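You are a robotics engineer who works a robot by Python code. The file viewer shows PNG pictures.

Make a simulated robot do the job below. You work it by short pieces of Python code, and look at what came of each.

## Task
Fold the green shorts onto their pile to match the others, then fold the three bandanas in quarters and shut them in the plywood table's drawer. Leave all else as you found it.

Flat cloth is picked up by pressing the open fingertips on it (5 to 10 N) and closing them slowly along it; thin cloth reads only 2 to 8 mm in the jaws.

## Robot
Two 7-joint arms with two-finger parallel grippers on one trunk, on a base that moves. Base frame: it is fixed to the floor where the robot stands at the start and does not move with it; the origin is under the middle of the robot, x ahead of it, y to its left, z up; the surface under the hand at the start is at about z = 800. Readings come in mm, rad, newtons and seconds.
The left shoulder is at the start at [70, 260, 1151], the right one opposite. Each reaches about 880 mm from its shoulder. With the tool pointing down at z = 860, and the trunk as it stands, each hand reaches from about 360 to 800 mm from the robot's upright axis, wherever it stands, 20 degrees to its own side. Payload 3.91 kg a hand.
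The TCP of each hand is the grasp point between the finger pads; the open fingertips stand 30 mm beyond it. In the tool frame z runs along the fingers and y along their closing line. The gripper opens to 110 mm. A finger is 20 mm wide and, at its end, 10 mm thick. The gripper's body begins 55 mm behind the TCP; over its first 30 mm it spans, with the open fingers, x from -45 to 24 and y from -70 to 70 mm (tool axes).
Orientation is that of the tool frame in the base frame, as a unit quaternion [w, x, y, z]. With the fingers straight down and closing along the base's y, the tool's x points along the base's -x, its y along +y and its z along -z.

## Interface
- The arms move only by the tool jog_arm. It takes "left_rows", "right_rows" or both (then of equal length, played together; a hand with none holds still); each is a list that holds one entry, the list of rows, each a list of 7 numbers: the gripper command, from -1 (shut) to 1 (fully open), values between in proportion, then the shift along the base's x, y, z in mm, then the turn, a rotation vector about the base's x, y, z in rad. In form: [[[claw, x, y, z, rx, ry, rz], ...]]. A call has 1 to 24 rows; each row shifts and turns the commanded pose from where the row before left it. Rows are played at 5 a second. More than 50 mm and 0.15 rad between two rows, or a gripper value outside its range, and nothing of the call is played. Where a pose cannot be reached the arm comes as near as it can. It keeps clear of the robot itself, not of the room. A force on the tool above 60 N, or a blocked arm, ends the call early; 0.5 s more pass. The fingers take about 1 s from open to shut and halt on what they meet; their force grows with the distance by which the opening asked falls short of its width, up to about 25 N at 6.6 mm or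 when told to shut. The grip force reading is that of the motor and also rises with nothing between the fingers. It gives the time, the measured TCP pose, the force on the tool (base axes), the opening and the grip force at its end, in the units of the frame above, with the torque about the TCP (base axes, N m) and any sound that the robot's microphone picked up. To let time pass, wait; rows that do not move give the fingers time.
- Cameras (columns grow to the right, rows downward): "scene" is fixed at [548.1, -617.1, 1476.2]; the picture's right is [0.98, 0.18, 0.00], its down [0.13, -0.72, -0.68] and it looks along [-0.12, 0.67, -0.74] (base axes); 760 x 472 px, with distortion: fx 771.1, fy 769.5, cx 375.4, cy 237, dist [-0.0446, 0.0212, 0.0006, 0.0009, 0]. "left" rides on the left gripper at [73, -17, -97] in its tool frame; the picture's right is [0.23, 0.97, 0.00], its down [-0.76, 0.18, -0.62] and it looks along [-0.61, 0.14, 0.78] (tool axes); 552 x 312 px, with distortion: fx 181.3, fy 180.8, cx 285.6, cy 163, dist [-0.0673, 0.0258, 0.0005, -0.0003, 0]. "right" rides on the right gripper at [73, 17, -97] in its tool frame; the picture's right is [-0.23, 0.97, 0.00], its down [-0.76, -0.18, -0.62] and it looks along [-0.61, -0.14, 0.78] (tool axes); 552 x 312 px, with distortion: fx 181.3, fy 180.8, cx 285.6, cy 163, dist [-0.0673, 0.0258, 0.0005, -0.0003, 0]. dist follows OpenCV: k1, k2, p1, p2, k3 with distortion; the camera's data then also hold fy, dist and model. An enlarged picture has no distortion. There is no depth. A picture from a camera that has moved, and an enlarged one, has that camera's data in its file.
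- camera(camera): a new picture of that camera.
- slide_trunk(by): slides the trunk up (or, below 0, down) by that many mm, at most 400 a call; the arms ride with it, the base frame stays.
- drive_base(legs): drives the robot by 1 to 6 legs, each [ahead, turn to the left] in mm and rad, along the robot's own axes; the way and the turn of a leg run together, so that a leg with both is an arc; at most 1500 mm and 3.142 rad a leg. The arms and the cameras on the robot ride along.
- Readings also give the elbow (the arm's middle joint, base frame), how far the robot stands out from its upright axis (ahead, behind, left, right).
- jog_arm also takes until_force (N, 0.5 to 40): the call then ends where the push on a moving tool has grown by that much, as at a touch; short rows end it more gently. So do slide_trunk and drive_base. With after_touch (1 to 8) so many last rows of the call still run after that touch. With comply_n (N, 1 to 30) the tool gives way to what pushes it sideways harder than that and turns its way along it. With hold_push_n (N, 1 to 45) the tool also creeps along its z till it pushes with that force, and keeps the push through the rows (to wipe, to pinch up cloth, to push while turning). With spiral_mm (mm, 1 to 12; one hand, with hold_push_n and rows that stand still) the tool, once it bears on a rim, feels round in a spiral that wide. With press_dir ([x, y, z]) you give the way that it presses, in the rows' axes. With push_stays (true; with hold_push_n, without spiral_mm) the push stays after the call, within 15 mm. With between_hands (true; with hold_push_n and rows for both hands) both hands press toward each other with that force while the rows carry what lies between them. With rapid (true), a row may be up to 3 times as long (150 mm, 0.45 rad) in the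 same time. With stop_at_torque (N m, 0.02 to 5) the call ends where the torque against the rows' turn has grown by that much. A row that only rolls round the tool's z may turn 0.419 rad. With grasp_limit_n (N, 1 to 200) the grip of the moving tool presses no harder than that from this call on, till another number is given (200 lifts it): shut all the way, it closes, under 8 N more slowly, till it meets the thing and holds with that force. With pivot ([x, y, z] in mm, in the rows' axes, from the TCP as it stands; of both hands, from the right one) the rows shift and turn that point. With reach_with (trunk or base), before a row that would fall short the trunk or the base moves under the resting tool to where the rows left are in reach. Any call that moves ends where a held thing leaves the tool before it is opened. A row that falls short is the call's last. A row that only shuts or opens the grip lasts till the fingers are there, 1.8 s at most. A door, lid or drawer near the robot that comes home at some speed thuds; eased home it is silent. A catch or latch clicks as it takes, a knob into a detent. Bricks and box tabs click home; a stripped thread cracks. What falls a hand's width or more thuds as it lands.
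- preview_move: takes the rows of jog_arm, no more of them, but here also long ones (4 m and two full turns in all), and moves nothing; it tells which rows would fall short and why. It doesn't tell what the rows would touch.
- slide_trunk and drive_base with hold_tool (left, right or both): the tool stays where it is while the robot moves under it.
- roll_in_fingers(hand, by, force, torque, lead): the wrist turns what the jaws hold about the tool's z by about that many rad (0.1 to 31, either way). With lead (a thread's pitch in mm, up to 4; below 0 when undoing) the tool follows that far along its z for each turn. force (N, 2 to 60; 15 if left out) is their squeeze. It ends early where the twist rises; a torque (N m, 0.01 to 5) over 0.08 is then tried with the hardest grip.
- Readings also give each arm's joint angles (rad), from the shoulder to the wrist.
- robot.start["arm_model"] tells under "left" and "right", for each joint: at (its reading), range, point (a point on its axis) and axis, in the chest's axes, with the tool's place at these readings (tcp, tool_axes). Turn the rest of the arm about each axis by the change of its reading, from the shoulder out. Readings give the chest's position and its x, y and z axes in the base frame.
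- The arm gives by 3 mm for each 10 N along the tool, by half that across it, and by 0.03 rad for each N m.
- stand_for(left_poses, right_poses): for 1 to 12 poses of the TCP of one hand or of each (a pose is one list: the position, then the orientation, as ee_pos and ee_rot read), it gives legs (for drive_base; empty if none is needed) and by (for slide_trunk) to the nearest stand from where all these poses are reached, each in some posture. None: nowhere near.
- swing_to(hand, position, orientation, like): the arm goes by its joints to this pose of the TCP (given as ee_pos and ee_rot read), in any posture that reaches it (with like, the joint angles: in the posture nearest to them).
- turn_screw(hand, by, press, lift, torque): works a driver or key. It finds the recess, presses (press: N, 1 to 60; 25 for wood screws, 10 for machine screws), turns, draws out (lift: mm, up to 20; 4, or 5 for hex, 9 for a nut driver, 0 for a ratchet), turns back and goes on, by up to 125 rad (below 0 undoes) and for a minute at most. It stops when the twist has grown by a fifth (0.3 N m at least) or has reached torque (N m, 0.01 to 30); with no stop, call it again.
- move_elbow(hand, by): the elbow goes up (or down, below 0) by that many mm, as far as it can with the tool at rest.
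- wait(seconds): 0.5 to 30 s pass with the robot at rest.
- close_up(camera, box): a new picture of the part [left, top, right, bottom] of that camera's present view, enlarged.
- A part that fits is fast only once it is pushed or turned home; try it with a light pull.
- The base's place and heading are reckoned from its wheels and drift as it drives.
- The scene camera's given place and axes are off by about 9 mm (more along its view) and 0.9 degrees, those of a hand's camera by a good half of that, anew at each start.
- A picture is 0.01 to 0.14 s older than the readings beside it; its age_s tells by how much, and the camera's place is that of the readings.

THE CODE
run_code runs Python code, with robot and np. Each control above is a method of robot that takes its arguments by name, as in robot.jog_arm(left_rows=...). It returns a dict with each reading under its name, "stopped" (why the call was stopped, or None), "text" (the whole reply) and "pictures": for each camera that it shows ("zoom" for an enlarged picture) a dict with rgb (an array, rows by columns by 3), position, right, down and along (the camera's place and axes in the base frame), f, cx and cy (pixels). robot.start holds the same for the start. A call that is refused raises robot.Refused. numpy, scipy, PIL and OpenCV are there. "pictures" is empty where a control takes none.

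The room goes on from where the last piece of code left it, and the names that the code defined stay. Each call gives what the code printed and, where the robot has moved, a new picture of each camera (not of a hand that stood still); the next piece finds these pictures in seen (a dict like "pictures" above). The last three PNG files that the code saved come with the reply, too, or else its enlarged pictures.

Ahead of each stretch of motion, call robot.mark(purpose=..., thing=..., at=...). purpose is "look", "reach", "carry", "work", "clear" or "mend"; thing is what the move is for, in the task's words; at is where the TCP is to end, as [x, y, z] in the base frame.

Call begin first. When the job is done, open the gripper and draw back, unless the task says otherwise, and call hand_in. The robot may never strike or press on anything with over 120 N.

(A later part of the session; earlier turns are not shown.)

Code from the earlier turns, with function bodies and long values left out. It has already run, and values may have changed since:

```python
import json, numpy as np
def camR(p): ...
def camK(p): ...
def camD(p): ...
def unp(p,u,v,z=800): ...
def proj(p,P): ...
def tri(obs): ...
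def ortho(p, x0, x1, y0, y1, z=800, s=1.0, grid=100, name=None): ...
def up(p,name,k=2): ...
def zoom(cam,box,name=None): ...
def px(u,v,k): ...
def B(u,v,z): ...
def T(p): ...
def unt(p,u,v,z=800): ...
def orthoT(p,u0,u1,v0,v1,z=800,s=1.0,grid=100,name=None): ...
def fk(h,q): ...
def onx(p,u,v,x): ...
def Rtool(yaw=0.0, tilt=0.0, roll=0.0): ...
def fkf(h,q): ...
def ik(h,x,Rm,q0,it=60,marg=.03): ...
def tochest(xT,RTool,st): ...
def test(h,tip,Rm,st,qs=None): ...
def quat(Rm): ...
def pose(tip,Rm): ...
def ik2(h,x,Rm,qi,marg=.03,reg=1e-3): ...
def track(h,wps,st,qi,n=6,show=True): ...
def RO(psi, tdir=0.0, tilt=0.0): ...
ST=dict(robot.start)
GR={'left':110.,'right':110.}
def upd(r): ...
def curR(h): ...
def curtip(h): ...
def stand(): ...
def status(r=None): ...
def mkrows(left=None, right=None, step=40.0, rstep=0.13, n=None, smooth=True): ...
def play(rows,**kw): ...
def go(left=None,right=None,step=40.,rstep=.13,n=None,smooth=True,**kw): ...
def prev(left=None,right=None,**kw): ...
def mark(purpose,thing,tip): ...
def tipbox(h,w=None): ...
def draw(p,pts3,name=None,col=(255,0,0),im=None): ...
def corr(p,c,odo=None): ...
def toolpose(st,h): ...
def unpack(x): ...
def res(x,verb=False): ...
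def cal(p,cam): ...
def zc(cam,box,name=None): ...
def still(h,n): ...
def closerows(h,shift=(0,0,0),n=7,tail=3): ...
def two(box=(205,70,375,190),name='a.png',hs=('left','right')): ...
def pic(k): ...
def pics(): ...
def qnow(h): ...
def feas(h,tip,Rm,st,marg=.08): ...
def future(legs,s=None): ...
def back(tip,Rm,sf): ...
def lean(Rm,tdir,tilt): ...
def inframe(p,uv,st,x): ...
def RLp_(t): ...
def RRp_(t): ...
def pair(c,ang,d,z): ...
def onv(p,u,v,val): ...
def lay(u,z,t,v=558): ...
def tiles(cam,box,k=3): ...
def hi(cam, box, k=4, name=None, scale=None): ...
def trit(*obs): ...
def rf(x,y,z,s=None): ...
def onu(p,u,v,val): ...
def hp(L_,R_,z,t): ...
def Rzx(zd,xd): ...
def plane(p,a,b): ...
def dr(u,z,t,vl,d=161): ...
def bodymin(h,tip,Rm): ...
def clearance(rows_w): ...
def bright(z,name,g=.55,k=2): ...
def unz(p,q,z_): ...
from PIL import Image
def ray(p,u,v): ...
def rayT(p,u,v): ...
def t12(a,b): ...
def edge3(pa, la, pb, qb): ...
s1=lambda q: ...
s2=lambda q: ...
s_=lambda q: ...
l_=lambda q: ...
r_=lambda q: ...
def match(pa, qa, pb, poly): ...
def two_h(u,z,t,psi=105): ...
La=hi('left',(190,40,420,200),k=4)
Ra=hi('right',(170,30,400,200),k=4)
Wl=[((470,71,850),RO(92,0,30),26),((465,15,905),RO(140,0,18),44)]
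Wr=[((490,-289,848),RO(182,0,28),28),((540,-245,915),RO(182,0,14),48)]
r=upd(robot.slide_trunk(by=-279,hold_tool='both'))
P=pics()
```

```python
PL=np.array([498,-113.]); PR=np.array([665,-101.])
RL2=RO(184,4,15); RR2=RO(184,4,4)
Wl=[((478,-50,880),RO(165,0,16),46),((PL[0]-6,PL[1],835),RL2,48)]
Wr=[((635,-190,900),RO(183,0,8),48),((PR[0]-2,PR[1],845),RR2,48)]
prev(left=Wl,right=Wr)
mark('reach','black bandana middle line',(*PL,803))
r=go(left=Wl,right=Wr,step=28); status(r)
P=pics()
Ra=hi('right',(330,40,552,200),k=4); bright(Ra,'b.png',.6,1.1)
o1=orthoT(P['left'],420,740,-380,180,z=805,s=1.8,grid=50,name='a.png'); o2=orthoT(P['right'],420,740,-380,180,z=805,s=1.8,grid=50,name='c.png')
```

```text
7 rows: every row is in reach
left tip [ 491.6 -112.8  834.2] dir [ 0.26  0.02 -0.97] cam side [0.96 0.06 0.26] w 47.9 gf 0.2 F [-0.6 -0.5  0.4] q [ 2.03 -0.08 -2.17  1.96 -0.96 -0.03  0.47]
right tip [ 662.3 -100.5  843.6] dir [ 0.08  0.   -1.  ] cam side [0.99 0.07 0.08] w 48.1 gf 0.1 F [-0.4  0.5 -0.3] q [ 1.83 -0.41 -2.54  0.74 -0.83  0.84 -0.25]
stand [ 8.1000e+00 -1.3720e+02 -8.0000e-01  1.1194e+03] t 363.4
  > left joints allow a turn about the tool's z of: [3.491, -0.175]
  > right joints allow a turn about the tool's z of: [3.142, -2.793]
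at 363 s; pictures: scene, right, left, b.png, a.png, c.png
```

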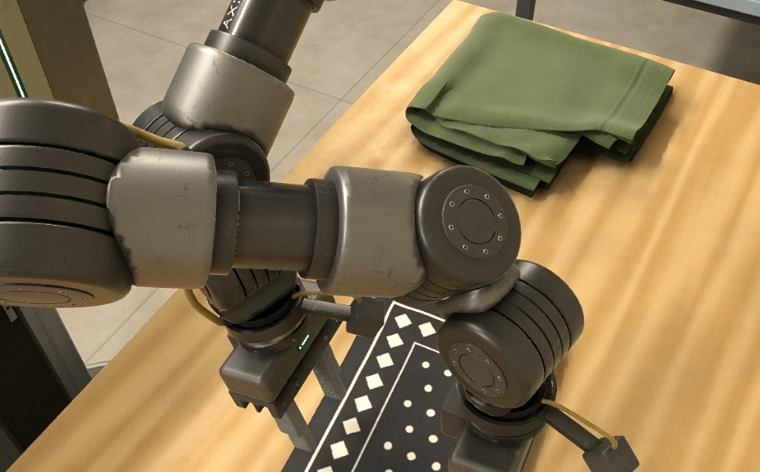

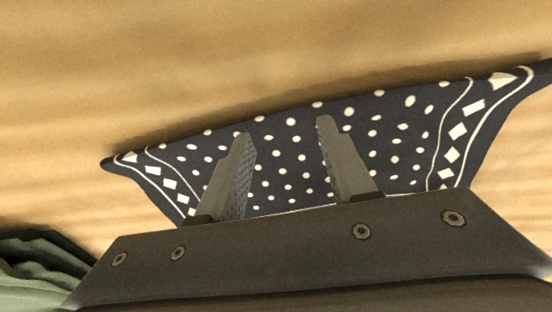

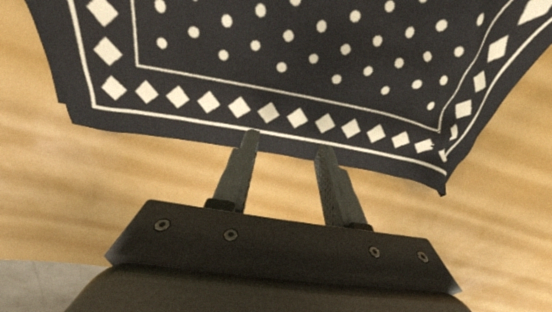

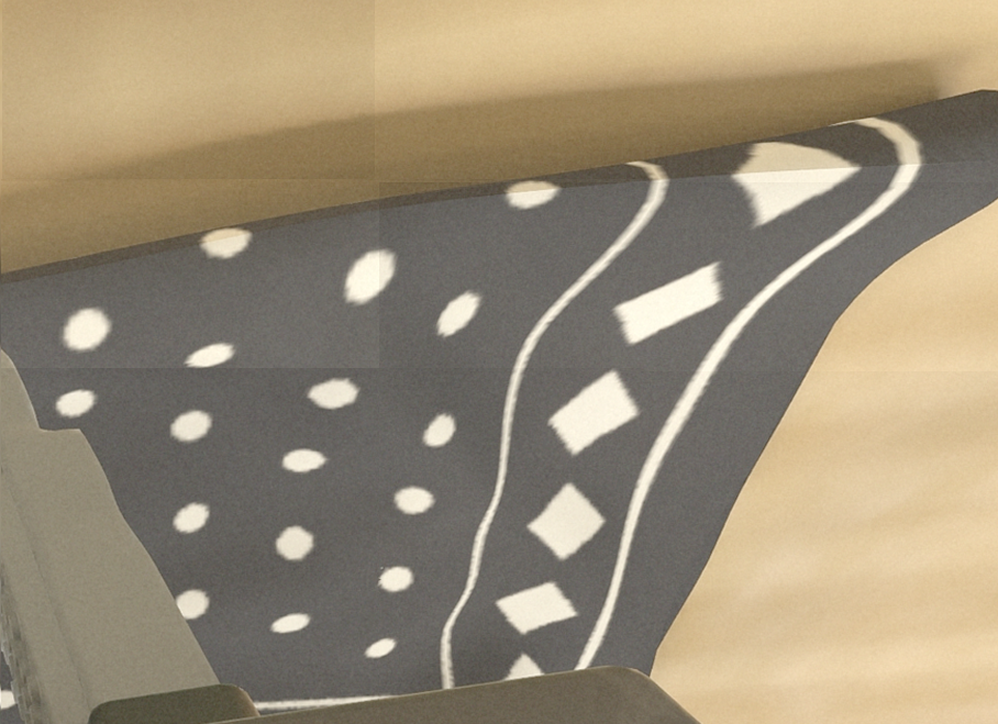

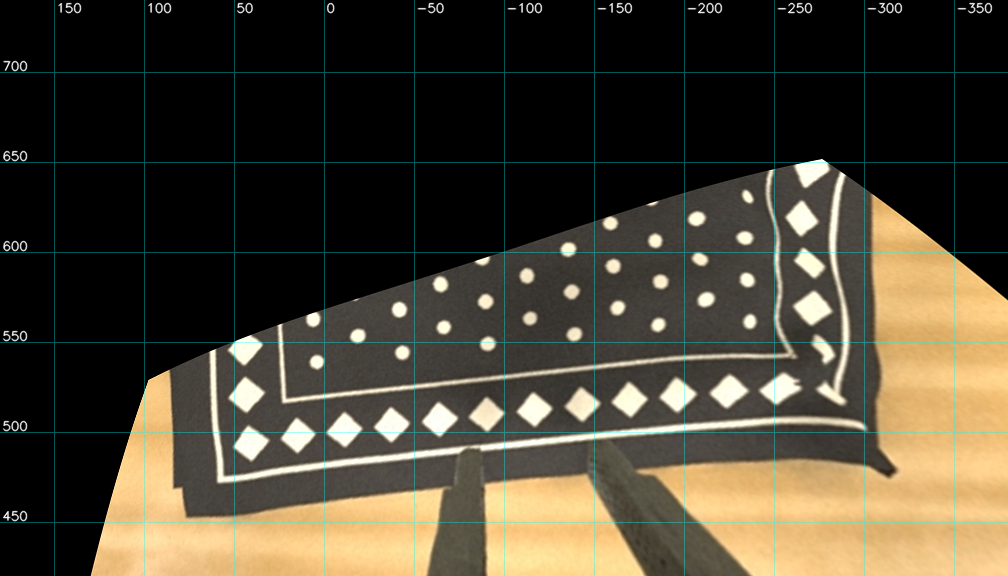

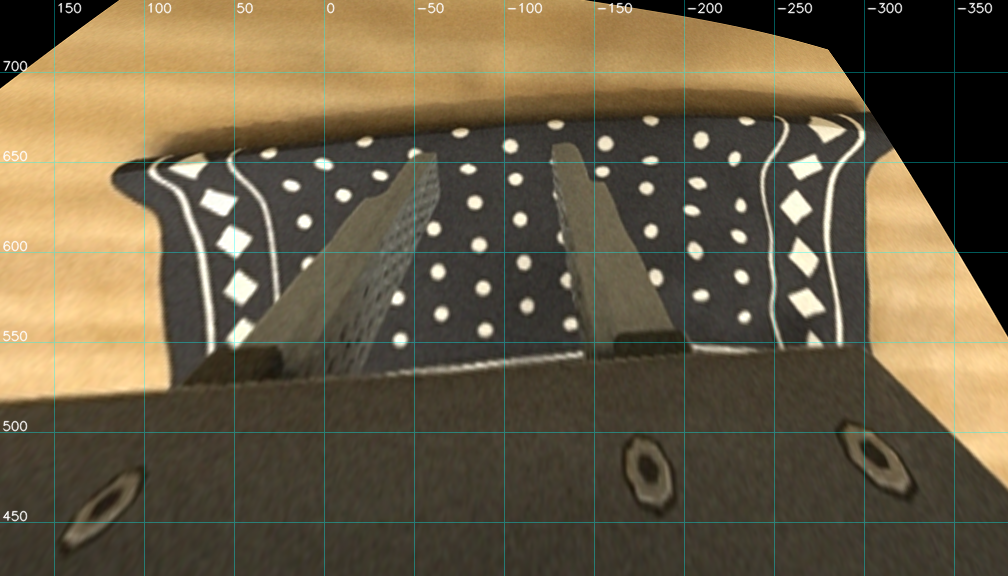

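```python
Wl=[((497,-114,806),RL2,48)]; Wr=[((665,-103,805),RR2,48)]
prev(left=Wl,right=Wr)
r=go(left=Wl,right=Wr,step=14)
r=play({'left':still('left',5),'right':still('right',5)},hold_push_n=7,push_stays=True); status(r)
```

```text
1 rows: every row is in reach
left tip [ 498.  -114.   804.3] dir [ 0.26  0.02 -0.97] cam side [0.96 0.07 0.26] w 47.9 gf 0.1 F [-1.6 -0.2  6.7] q [ 2.06 -0.18 -2.37  1.92 -0.74 -0.04  0.5 ]
right tip [ 664.2 -104.7  801.2] dir [ 0.07  0.01 -1.  ] cam side [0.99 0.07 0.07] w 48.1 gf 0.1 F [0.5 0.8 7.2] q [ 1.73 -0.41 -2.57  0.69 -0.79  0.8  -0.25]
stand [ 8.1000e+00 -1.3720e+02 -8.0000e-01  1.1201e+03] t 366.2
  > left joints allow a turn about the tool's z of: [3.491, -0.175]
  > right joints allow a turn about the tool's z of: [3.142, -2.618]
at 366 s; pictures: scene, right, left
```

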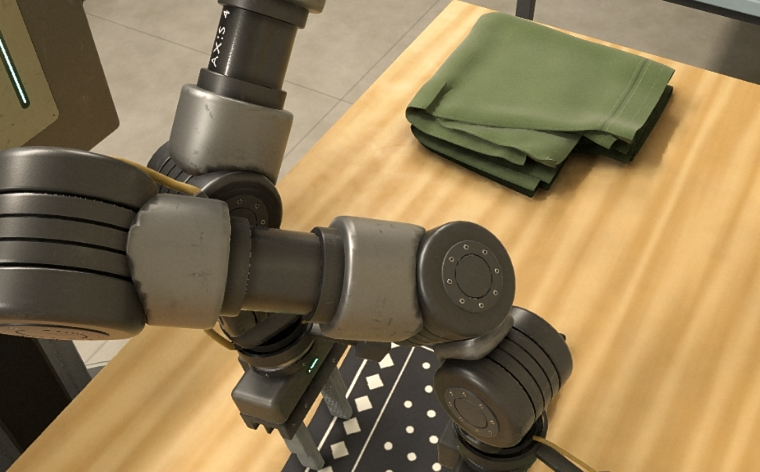

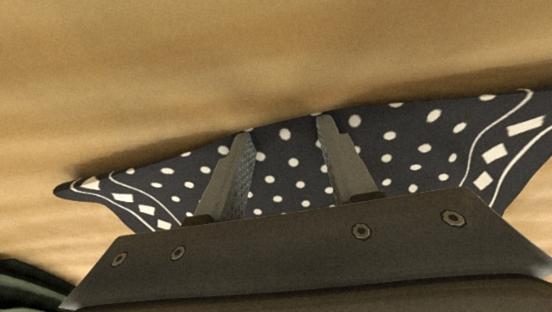

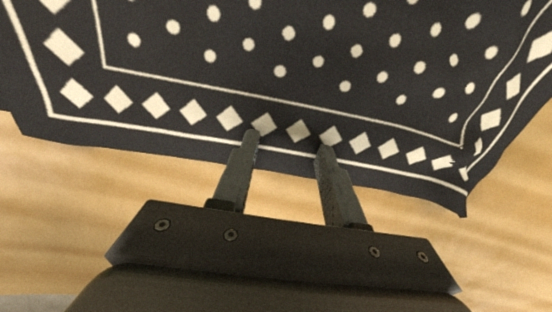

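```python
r=play({'left':closerows('left',n=8),'right':closerows('right',n=8)},hold_push_n=7,push_stays=True); status(r)
two(name='a.png')
```

```text
left tip [ 498.3 -114.7  804.2] dir [ 0.26  0.01 -0.96] cam side [0.96 0.07 0.26] w 2.1 gf 25.2 F [-0.9 -0.7  8.2] q [ 2.05 -0.18 -2.36  1.92 -0.74 -0.04  0.5 ]
right tip [ 663.1 -105.8  801.2] dir [ 0.07  0.01 -1.  ] cam side [1.   0.06 0.07] w 4.4 gf 3.0 F [-0.2  0.7  6.4] q [ 1.73 -0.41 -2.56  0.7  -0.8   0.79 -0.25]
stand [ 8.100e+00 -1.372e+02 -8.000e-01  1.120e+03] t 374.8
  > left joints allow a turn about the tool's z of: [3.491, 0.0]
  > right joints allow a turn about the tool's z of: [3.142, -2.618]
at 375 s; pictures: scene, right, left, a.png
```

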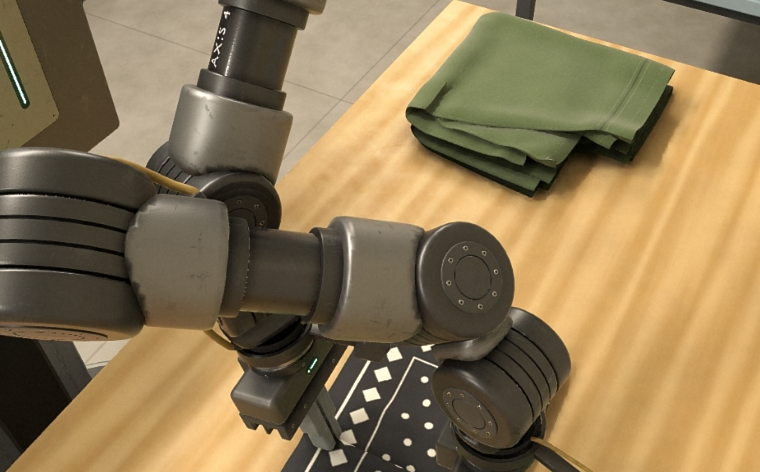

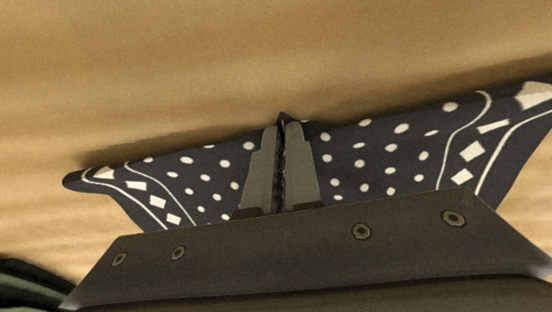

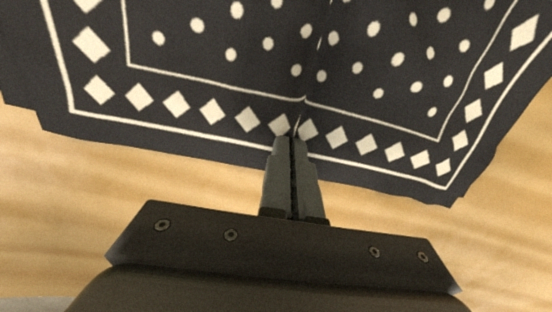

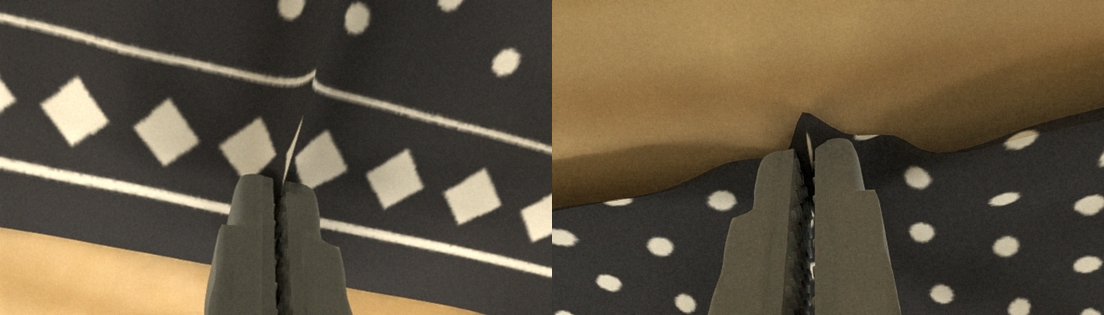

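```python
r=play({'left':still('left',3),'right':still('right',3)}); status(r)
print(GR)
two(name='a.png')
```

```text
left tip [ 498.3 -114.7  804.3] dir [ 0.26  0.01 -0.96] cam side [0.96 0.07 0.26] w 2.1 gf 25.1 F [ 0.4 -0.6  5.1] q [ 2.05 -0.18 -2.36  1.92 -0.74 -0.04  0.5 ]
right tip [ 663.2 -105.8  801.2] dir [ 0.07  0.01 -1.  ] cam side [1.   0.06 0.07] w 4.4 gf 3.3 F [-1.   0.5  7.6] q [ 1.74 -0.41 -2.56  0.7  -0.8   0.79 -0.25]
stand [ 8.100e+00 -1.372e+02 -8.000e-01  1.120e+03] t 375.6
  > left joints allow a turn about the tool's z of: [3.491, 0.0]
  > right joints allow a turn about the tool's z of: [3.142, -2.618]
{'left': 0.0, 'right': 0.0}
at 376 s; pictures: scene, a.png
```

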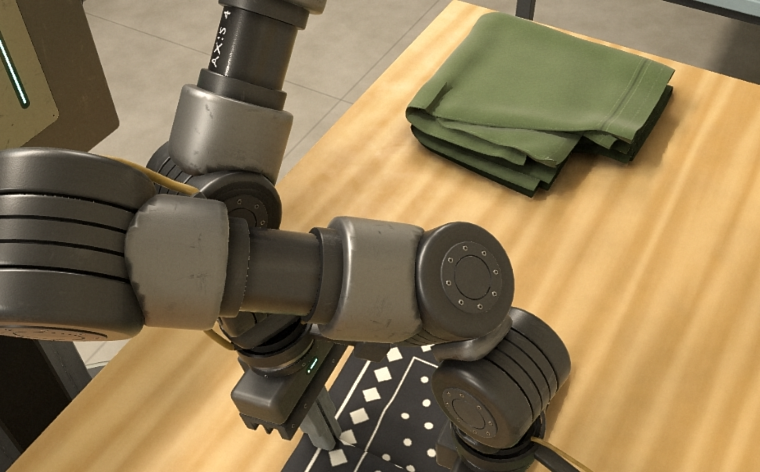

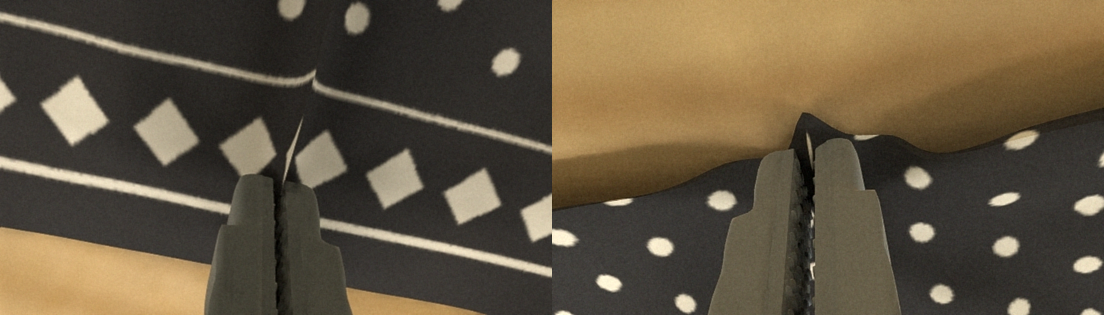

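```python
r=play({'right':[[-1,0,0,0,0,0,0]]*3},grasp_limit_n=200); status(r)
print(r['text'])
```

```text
left tip [ 498.2 -114.8  804.3] dir [ 0.27  0.02 -0.96] cam side [0.96 0.07 0.27] w 2.1 gf 25.1 F [ 0.3 -0.2  6.2] q [ 2.05 -0.18 -2.36  1.92 -0.74 -0.04  0.5 ]
right tip [ 663.1 -105.8  801.2] dir [ 0.07  0.01 -1.  ] cam side [1.   0.06 0.07] w 4.4 gf 3.2 F [-0.9  0.5  7.2] q [ 1.74 -0.41 -2.56  0.7  -0.8   0.79 -0.25]
stand [ 8.100e+00 -1.372e+02 -8.000e-01  1.120e+03] t 376.3
  > right joints allow a turn about the tool's z of: [3.142, -2.618]
clock: 376.3
left_ee_pos: [423.2, -273.0, 833.2]
left_ee_rot: [0.02, 0.982, -0.133, 0.133]
left_force: [0.2, -0.3, 6.2]
left_mean force: [0.08, -0.24, 6.28]
left_torque: [0.06, -0.03, 0.01]
left_width: 2.1
left_gripper_force: 25.1
left_joint angles: [2.053, -0.178, -2.36, 1.922, -0.742, -0.044, 0.501]
left_elbow: [405.0, -113.0, 1271.0]
right_ee_pos: [587.1, -321.7, 831.1]
right_ee_rot: [0.002, 0.99, -0.138, 0.036]
right_force: [-0.7, 0.8, 7.2]
right_mean force: [-0.72, 0.82, 7.07]
right_torque: [-0.1, 0.08, 0.0]
right_width: 4.4
right_gripper_force: 3.2
right_joint angles: [1.735, -0.407, -2.564, 0.702, -0.798, 0.787, -0.25]
right_elbow: [316.0, -365.0, 1150.0]
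right joints allow a turn about the tool's z of: [3.142, -2.618]
trunk travel left (down, up): [-630.0, 310.0]
robot x, y, heading: [-38.4, -132.0, -0.356]
stands out: [740.0, 280.0, 330.0, 340.0]
chest position: [-37.1, -132.5, 1120.0]
chest axes: [[0.9375, -0.3479, 0.0012], [0.3479, 0.9375, 0.0001], [-0.0011, 0.0004, 1.0]]
at 376 s; pictures: scene
```

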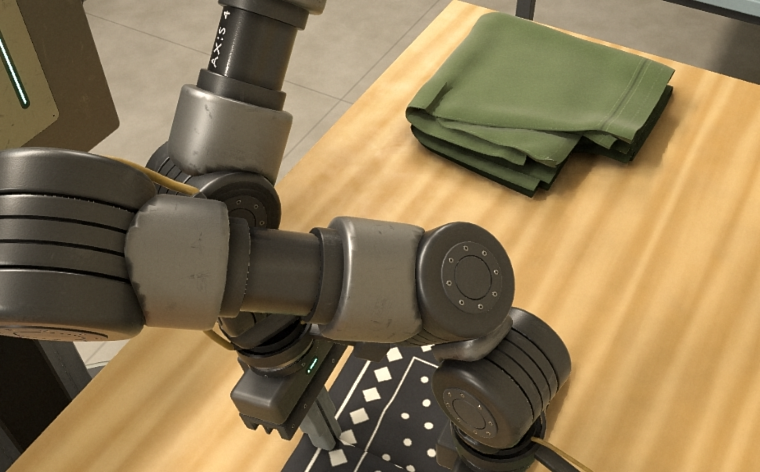

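```python
mark('mend','black bandana middle line',(663,-106,801))
r=play({'right':[[10/55-1,0,0,0,0,0,0]]})
print(ST['right_width'])
r=play({'right':[[-1,0,0,0,0,0,0]]*3}); status(r)
two(name='a.png')
```

```text
9.9
left tip [ 498.3 -114.7  804.3] dir [ 0.27  0.02 -0.96] cam side [0.96 0.07 0.27] w 2.1 gf 24.9 F [-0.3 -0.1  7. ] q [ 2.05 -0.18 -2.36  1.92 -0.74 -0.04  0.5 ]
right tip [ 663.9 -105.6  801.8] dir [ 0.07  0.01 -1.  ] cam side [1.   0.07 0.07] w 2.1 gf 5.7 F [-0.6  0.3  2.5] q [ 1.74 -0.41 -2.57  0.7  -0.8   0.79 -0.25]
stand [ 8.100e+00 -1.372e+02 -8.000e-01  1.120e+03] t 384.3
  > right joints allow a turn about the tool's z of: [3.142, -2.618]
at 384 s; pictures: scene, a.png
```

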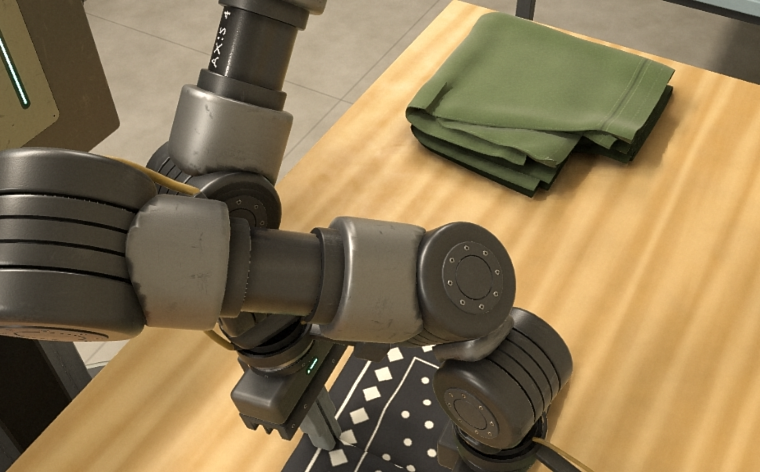

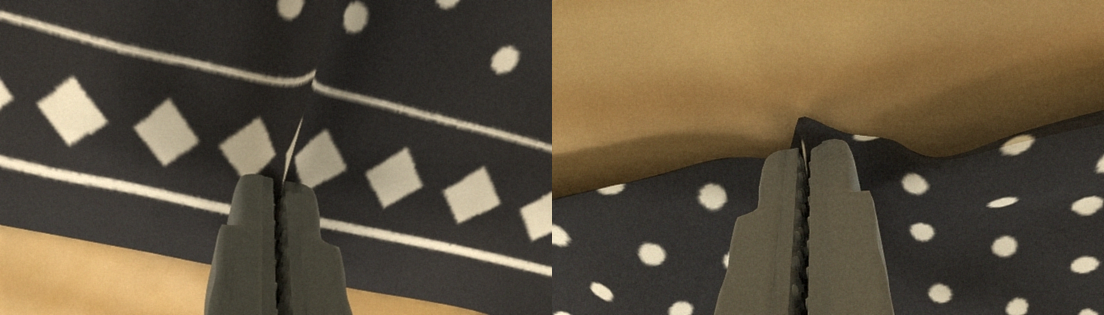

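```python
r=upd(robot.wait(seconds=.6)); status(r)
```

```text
left tip [ 498.3 -114.7  804.3] dir [ 0.27  0.02 -0.96] cam side [0.96 0.07 0.27] w 2.1 gf 25.5 F [-0.3  0.1  7. ] q [ 2.05 -0.18 -2.36  1.92 -0.74 -0.04  0.5 ]
right tip [ 663.9 -105.6  801.8] dir [ 0.07  0.01 -1.  ] cam side [1.   0.07 0.07] w 2.1 gf 5.8 F [-0.7  0.5  2.5] q [ 1.74 -0.41 -2.57  0.7  -0.8   0.79 -0.25]
stand [ 8.100e+00 -1.372e+02 -8.000e-01  1.120e+03] t 384.9
at 385 s; pictures: scene
```

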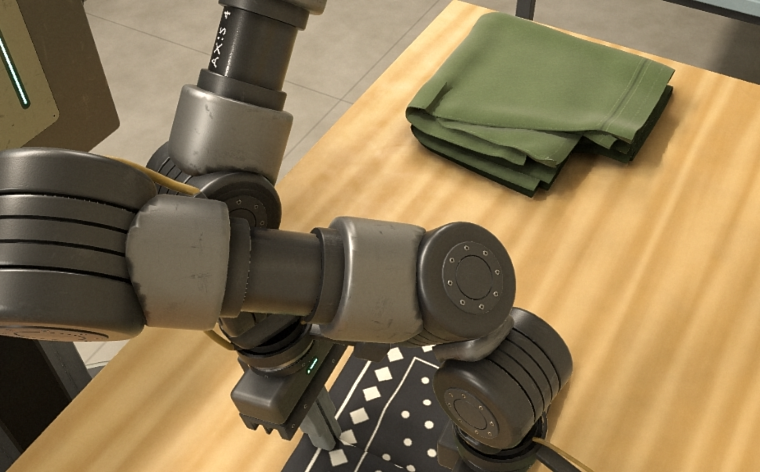

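```python
Wl=[((497,-118,830),RL2,0)]; Wr=[((663,-109,828),RR2,0)]
prev(left=Wl,right=Wr)
mark('work','black bandana',(497,-125,1035))
r=go(left=Wl,right=Wr,step=7); status(r)
two(name='a.png')
```

```text
1 rows: every row is in reach
left tip [ 497.6 -117.5  826.5] dir [ 0.26  0.02 -0.97] cam side [0.96 0.07 0.26] w 2.1 gf 24.9 F [ 0.3 -0.3 -0.1] q [ 2.15 -0.22 -2.4   1.94 -0.65  0.03  0.53]
right tip [ 662.5 -108.8  823.2] dir [ 0.07 -0.   -1.  ] cam side [1.   0.07 0.07] w 2.1 gf 6.1 F [-0.5  0.7 -0.3] q [ 1.77 -0.4  -2.51  0.7  -0.89  0.8  -0.32]
stand [ 8.100e+00 -1.372e+02 -8.000e-01  1.120e+03] t 387.2
  > left joints allow a turn about the tool's z of: [3.491, -0.175]
  > right joints allow a turn about the tool's z of: [0.0, -2.793]
at 387 s; pictures: scene, right, left, a.png
```

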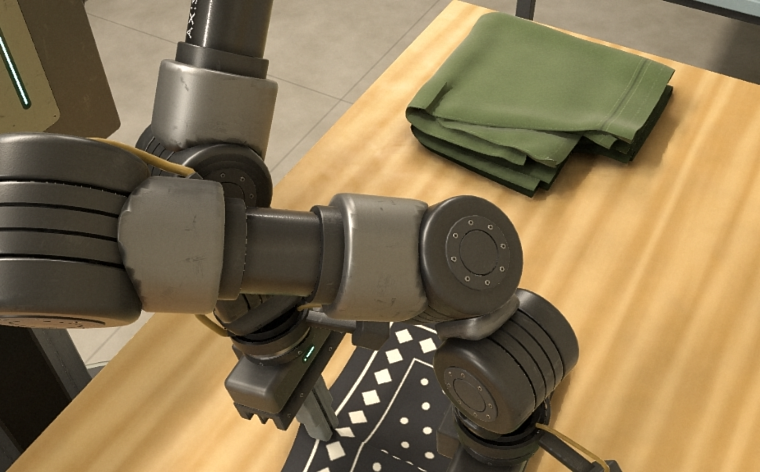

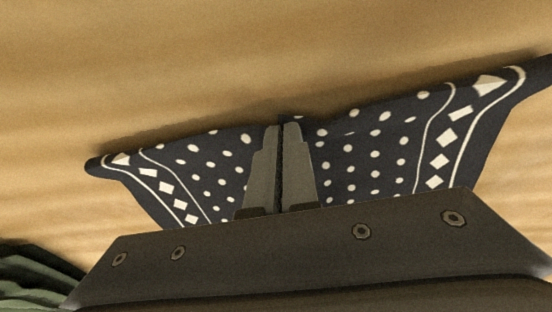

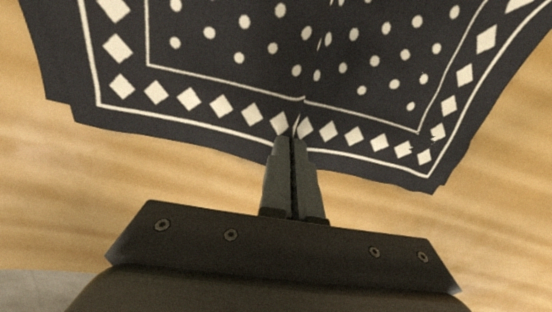

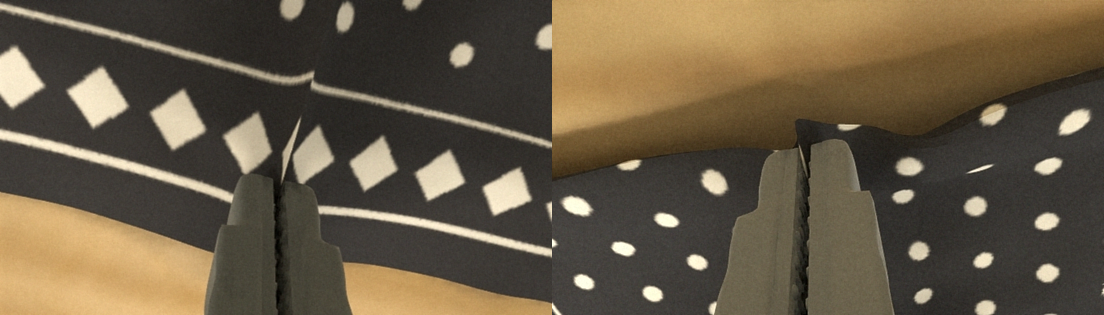

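```python
Wl=[((495,-124,900),RL2,0),((485,-135,1030),RL2,0)]; Wr=[((661,-116,897),RR2,0),((651,-128,1027),RO(184,4,7),0)]
prev(left=Wl,right=Wr)
r=go(left=Wl,right=Wr,step=17); status(r)
P=pics()
Image.fromarray(P['scene']['rgb']).resize((1520,944),Image.LANCZOS).save('s.png')
La=hi('left',(170,0,420,200),k=4); bright(La,'a.png',.6,1.1)
Ra=hi('right',(150,20,400,200),k=4); bright(Ra,'b.png',.6,1.1)
```

```text
6 rows: every row is in reach
left tip [ 485.2 -135.1 1030.1] dir [ 0.26  0.02 -0.97] cam side [0.96 0.07 0.26] w 2.1 gf 24.8 F [ 0.4 -0.1  0. ] q [ 2.44 -0.03 -2.01  1.87 -0.97  0.47  0.41]
right tip [ 651.3 -128.  1026.3] dir [ 0.12  0.01 -0.99] cam side [0.99 0.07 0.12] w 2.1 gf 5.6 F [-0.3  0.6 -0.4] q [ 2.18 -0.32 -2.4   0.87 -1.02  0.97 -0.39]
stand [ 8.1000e+00 -1.3720e+02 -8.0000e-01  1.1197e+03] t 390.4
  > left joints allow a turn about the tool's z of: [3.491, -2.618]
  > right joints allow a turn about the tool's z of: [0.175, -2.793]
at 391 s; pictures: scene, right, left, s.png, a.png, b.png
```

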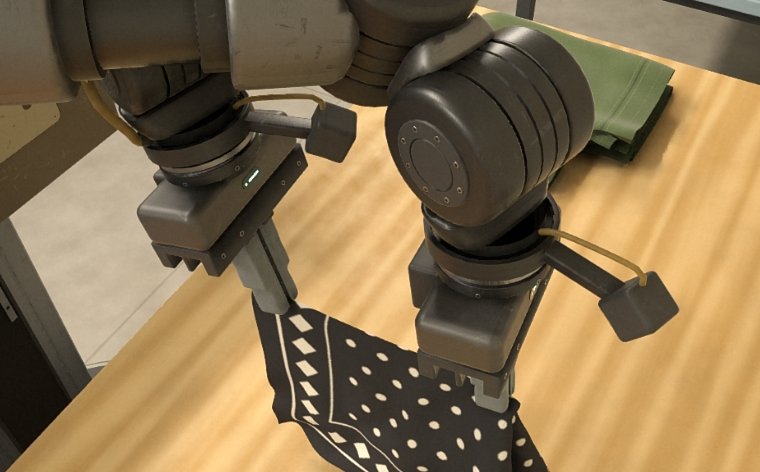

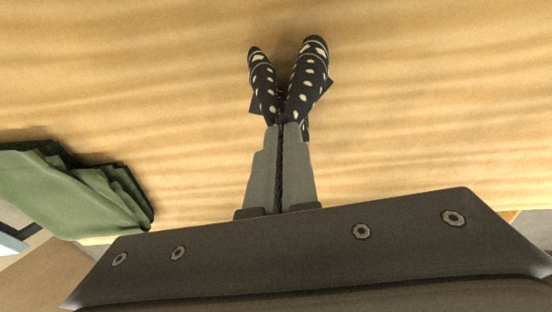

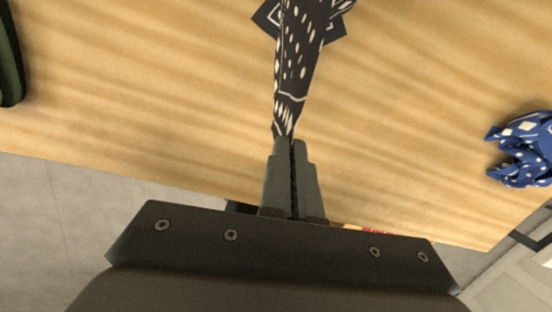

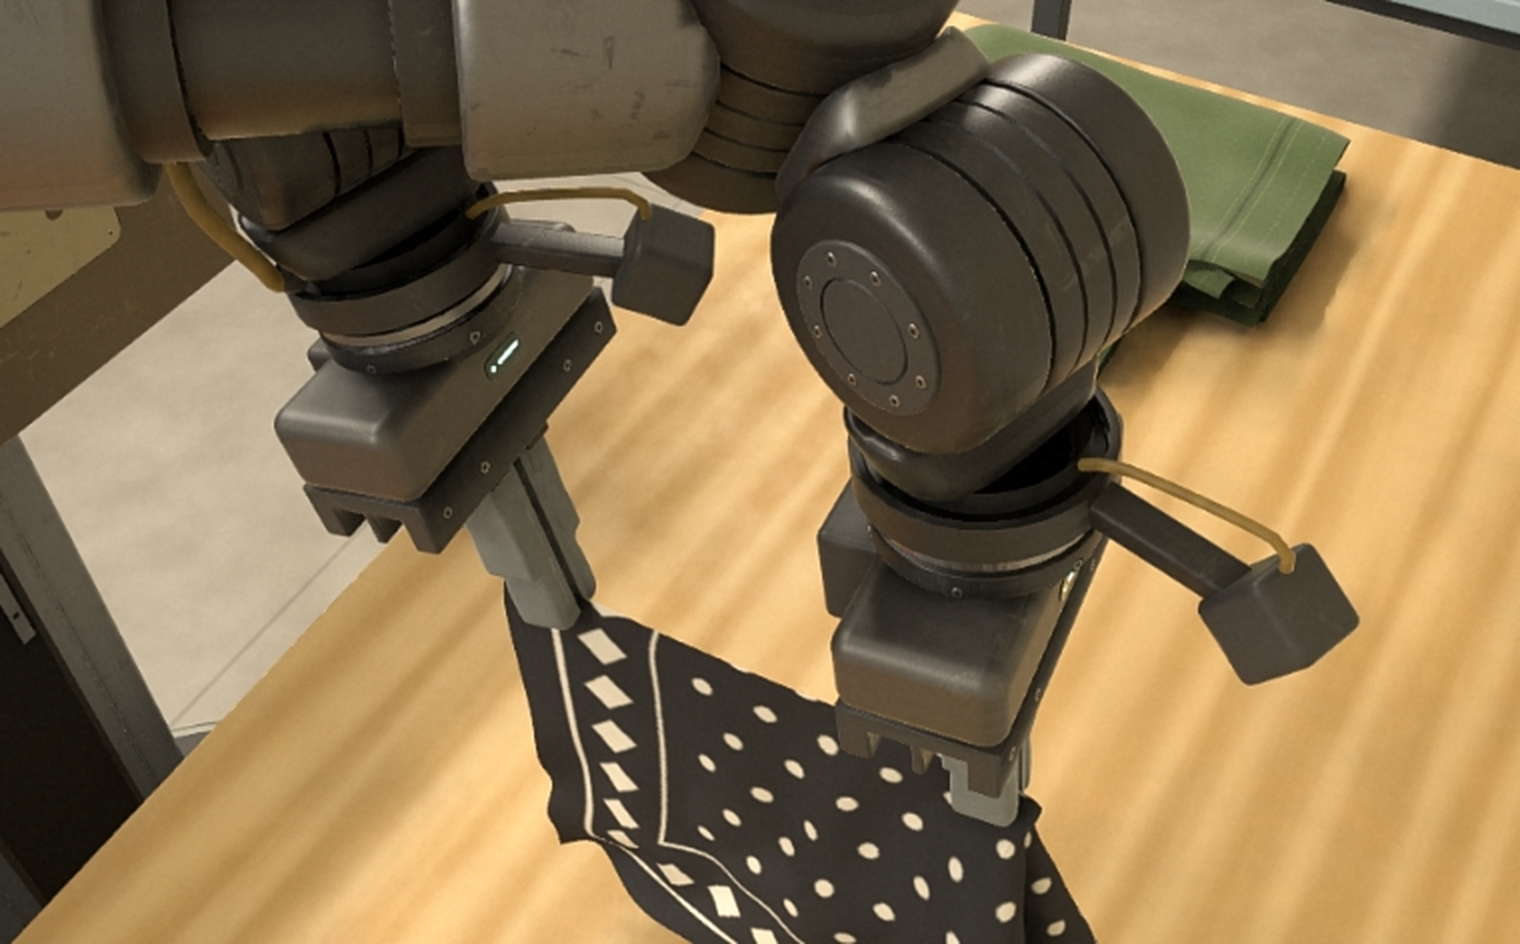

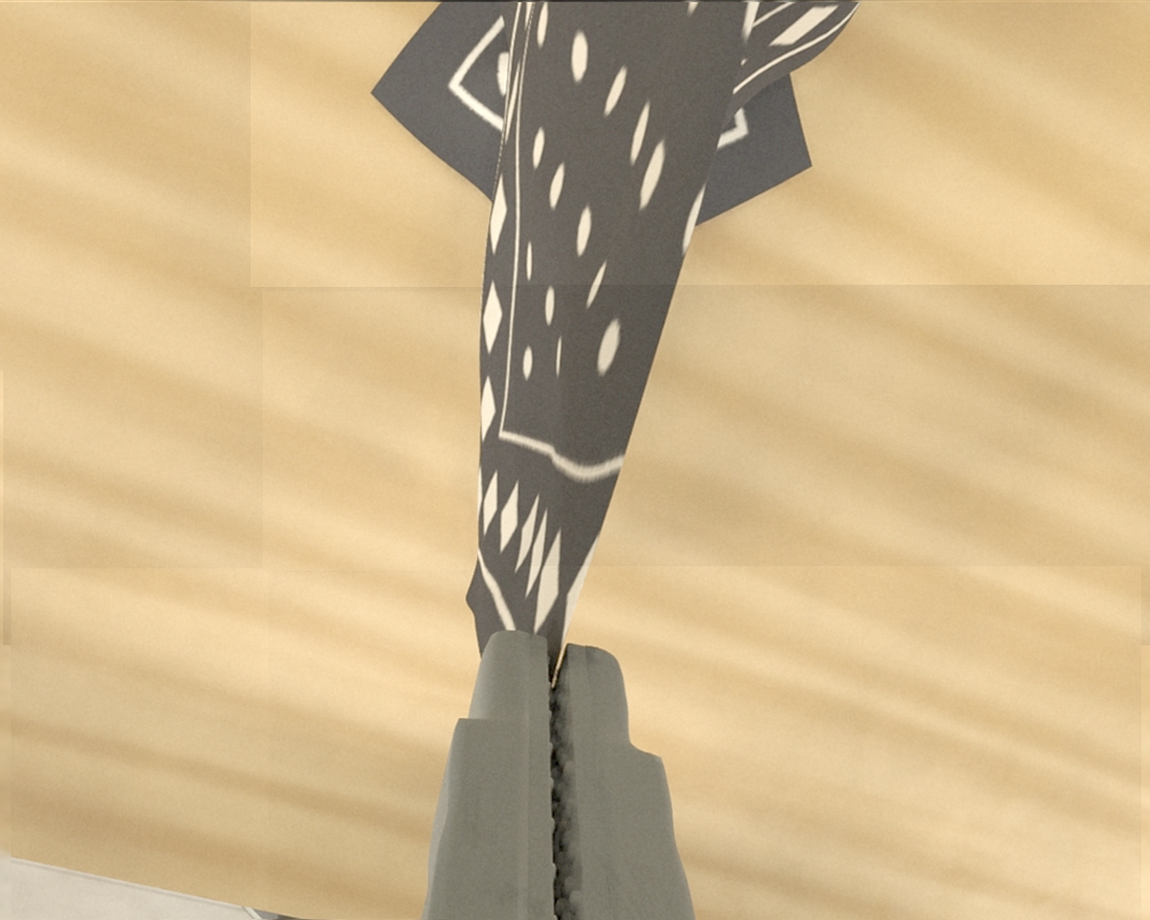

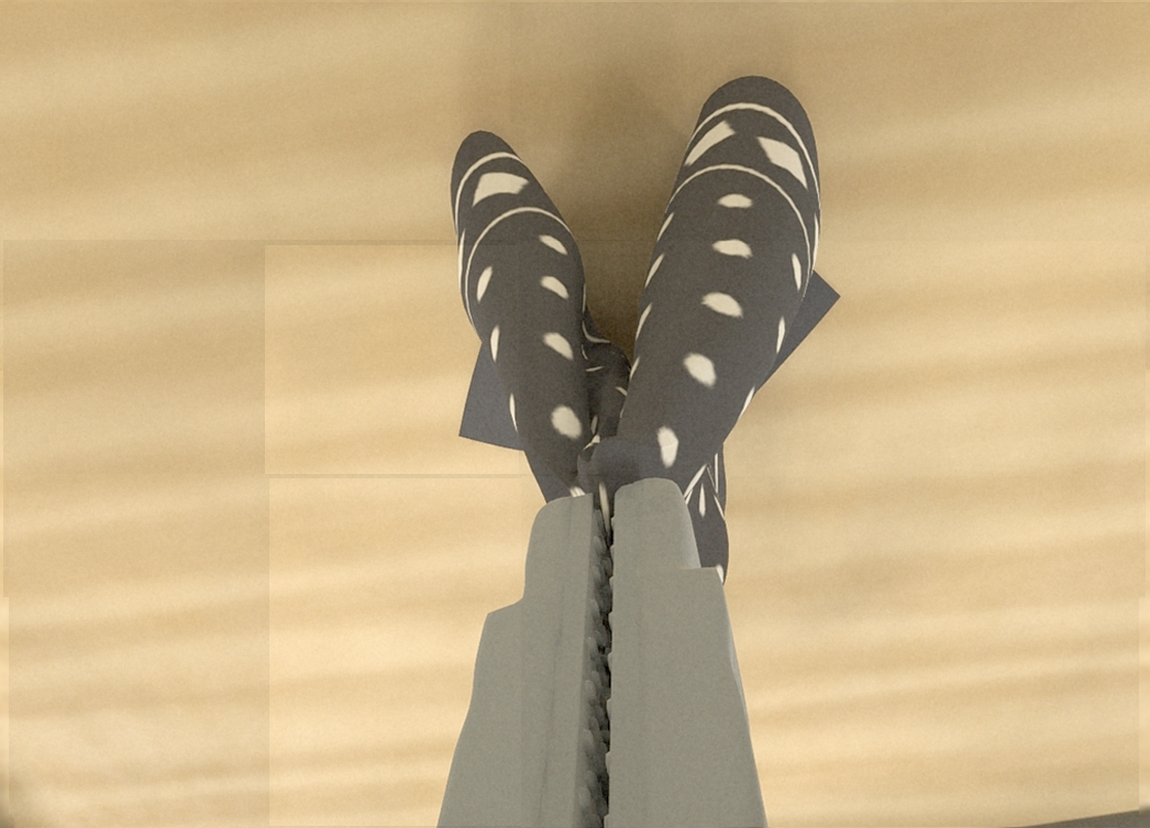

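```python
print(trit((La,372/1.1,93/1.1),(Ra,460/1.1,436/1.1)),trit((La,812/1.1,166/1.1),(Ra,840/1.1,296/1.1)))
def tipped(C,yaw,phi,Lr=165,tl=15,tr=7,kr=.25):
    d=np.array([np.cos(np.radians(yaw)),np.sin(np.radians(yaw)),0]); C=np.array(C,float); p=np.radians(phi)
    L=C-Lr*np.cos(p)*d-np.array([0,0,Lr*np.sin(p)])
    return (L,RO(180+yaw,yaw,tl+phi),0),(C,RO(180+yaw,yaw,tr+kr*phi),0)
SEQ=[((610,-175,1085),-22,6),((565,-205,1125),-45,22),((545,-215,1140),-58,42),((545,-215,1140),-60,62)]
Wl=[tipped(*s)[0] for s in SEQ]; Wr=[tipped(*s)[1] for s in SEQ]
prev(left=Wl,right=Wr)
track('left',[(a,b) for a,b,c in Wl],stand(),qnow('left')); track('right',[(a,b) for a,b,c in Wr],stand(),qnow('right'));
```

```text
(array([615.9, -43.7, 799.6]), array([1.2, 1.2])) (array([ 646.8, -210. ,  797.6]), array([1.6, 1.6]))
14 rows: every row is in reach
left [ 458. -114. 1068.] err 0 worst 0 [ 2.55  0.15 -1.97  2.09 -0.88  0.35  0.06] elbow [292. 289. 307.]
left [ 457.  -97. 1063.] err 0 worst 0 [ 2.47  0.41 -1.97  2.35 -0.74 -0.03 -0.33] elbow [301. 385. 274.]
left [ 480. -111. 1030.] err 0 worst 0 [ 2.1   0.65 -1.95  2.41 -0.47 -0.42 -0.92] elbow [350. 466. 152.]
left [ 506. -148.  994.] err 0 worst 0 [ 1.55  0.71 -1.85  2.32  0.06 -0.58 -1.67] elbow [376. 485. -13.]
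right [ 610. -175. 1085.] err 0 worst 0 [ 2.31 -0.19 -2.22  1.05 -1.27  0.86 -0.05] elbow [ 354. -164.  233.]
right [ 565. -205. 1125.] err 0 worst 0 [ 2.42 -0.13 -2.12  1.22 -1.44  0.8   0.34] elbow [ 328. -185.  268.]
right [ 545. -215. 1140.] err 0 worst 0 [ 2.51 -0.18 -2.2   1.27 -1.44  0.87  0.56] elbow [ 303. -166.  285.]
right [ 545. -215. 1140.] err 0 worst 0 [ 2.53 -0.24 -2.24  1.28 -1.44  0.86  0.6 ] elbow [ 294. -145.  284.]
at 391 s; pictures: scene
```

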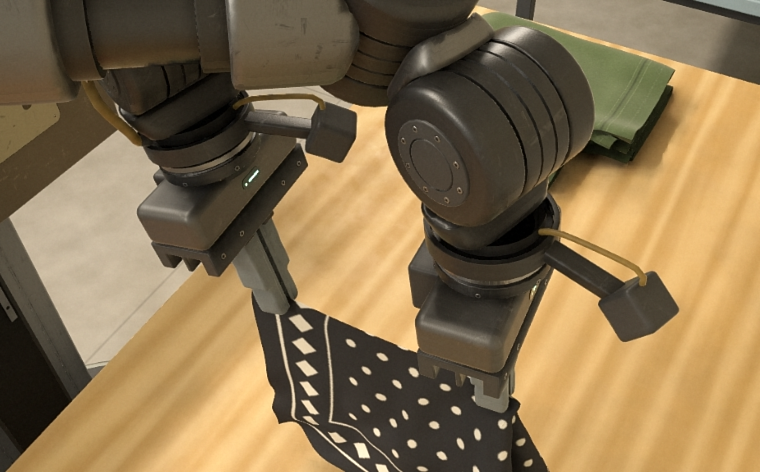

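```python
mark('mend','black bandana lower layer',Wl[2][0])
r=go(left=Wl[:3],right=Wr[:3],step=20); status(r)
r=upd(robot.wait(seconds=.6))
P=pics()
Image.fromarray(P['scene']['rgb']).resize((1520,944),Image.LANCZOS).save('s.png')
La=hi('left',(170,0,420,200),k=4); bright(La,'a.png',.6,1.1)
Ra=hi('right',(150,0,400,200),k=4); bright(Ra,'b.png',.6,1.1)
```

```text
left tip [ 480.  -110.4 1030.5] dir [ 0.44 -0.71 -0.54] cam side [ 0.29 -0.46  0.84] w 2.1 gf 25.4 F [ 0.9 -1.3  0.2] q [ 2.11  0.65 -1.96  2.42 -0.47 -0.42 -0.92]
right tip [ 544.5 -214.8 1140.2] dir [ 0.16 -0.26 -0.95] cam side [ 0.5  -0.81  0.3 ] w 2.1 gf 5.9 F [-0.3  2.7 -1.5] q [ 2.57 -0.2  -2.3   1.34 -1.27  0.95  0.66]
stand [ 8.1000e+00 -1.3720e+02 -8.0000e-01  1.1197e+03] t 393.9
  > left joints allow a turn about the tool's z of: [2.094, -3.84]
  > right joints allow a turn about the tool's z of: [2.443, -3.84]
at 396 s; pictures: scene, right, left, s.png, a.png, b.png
```

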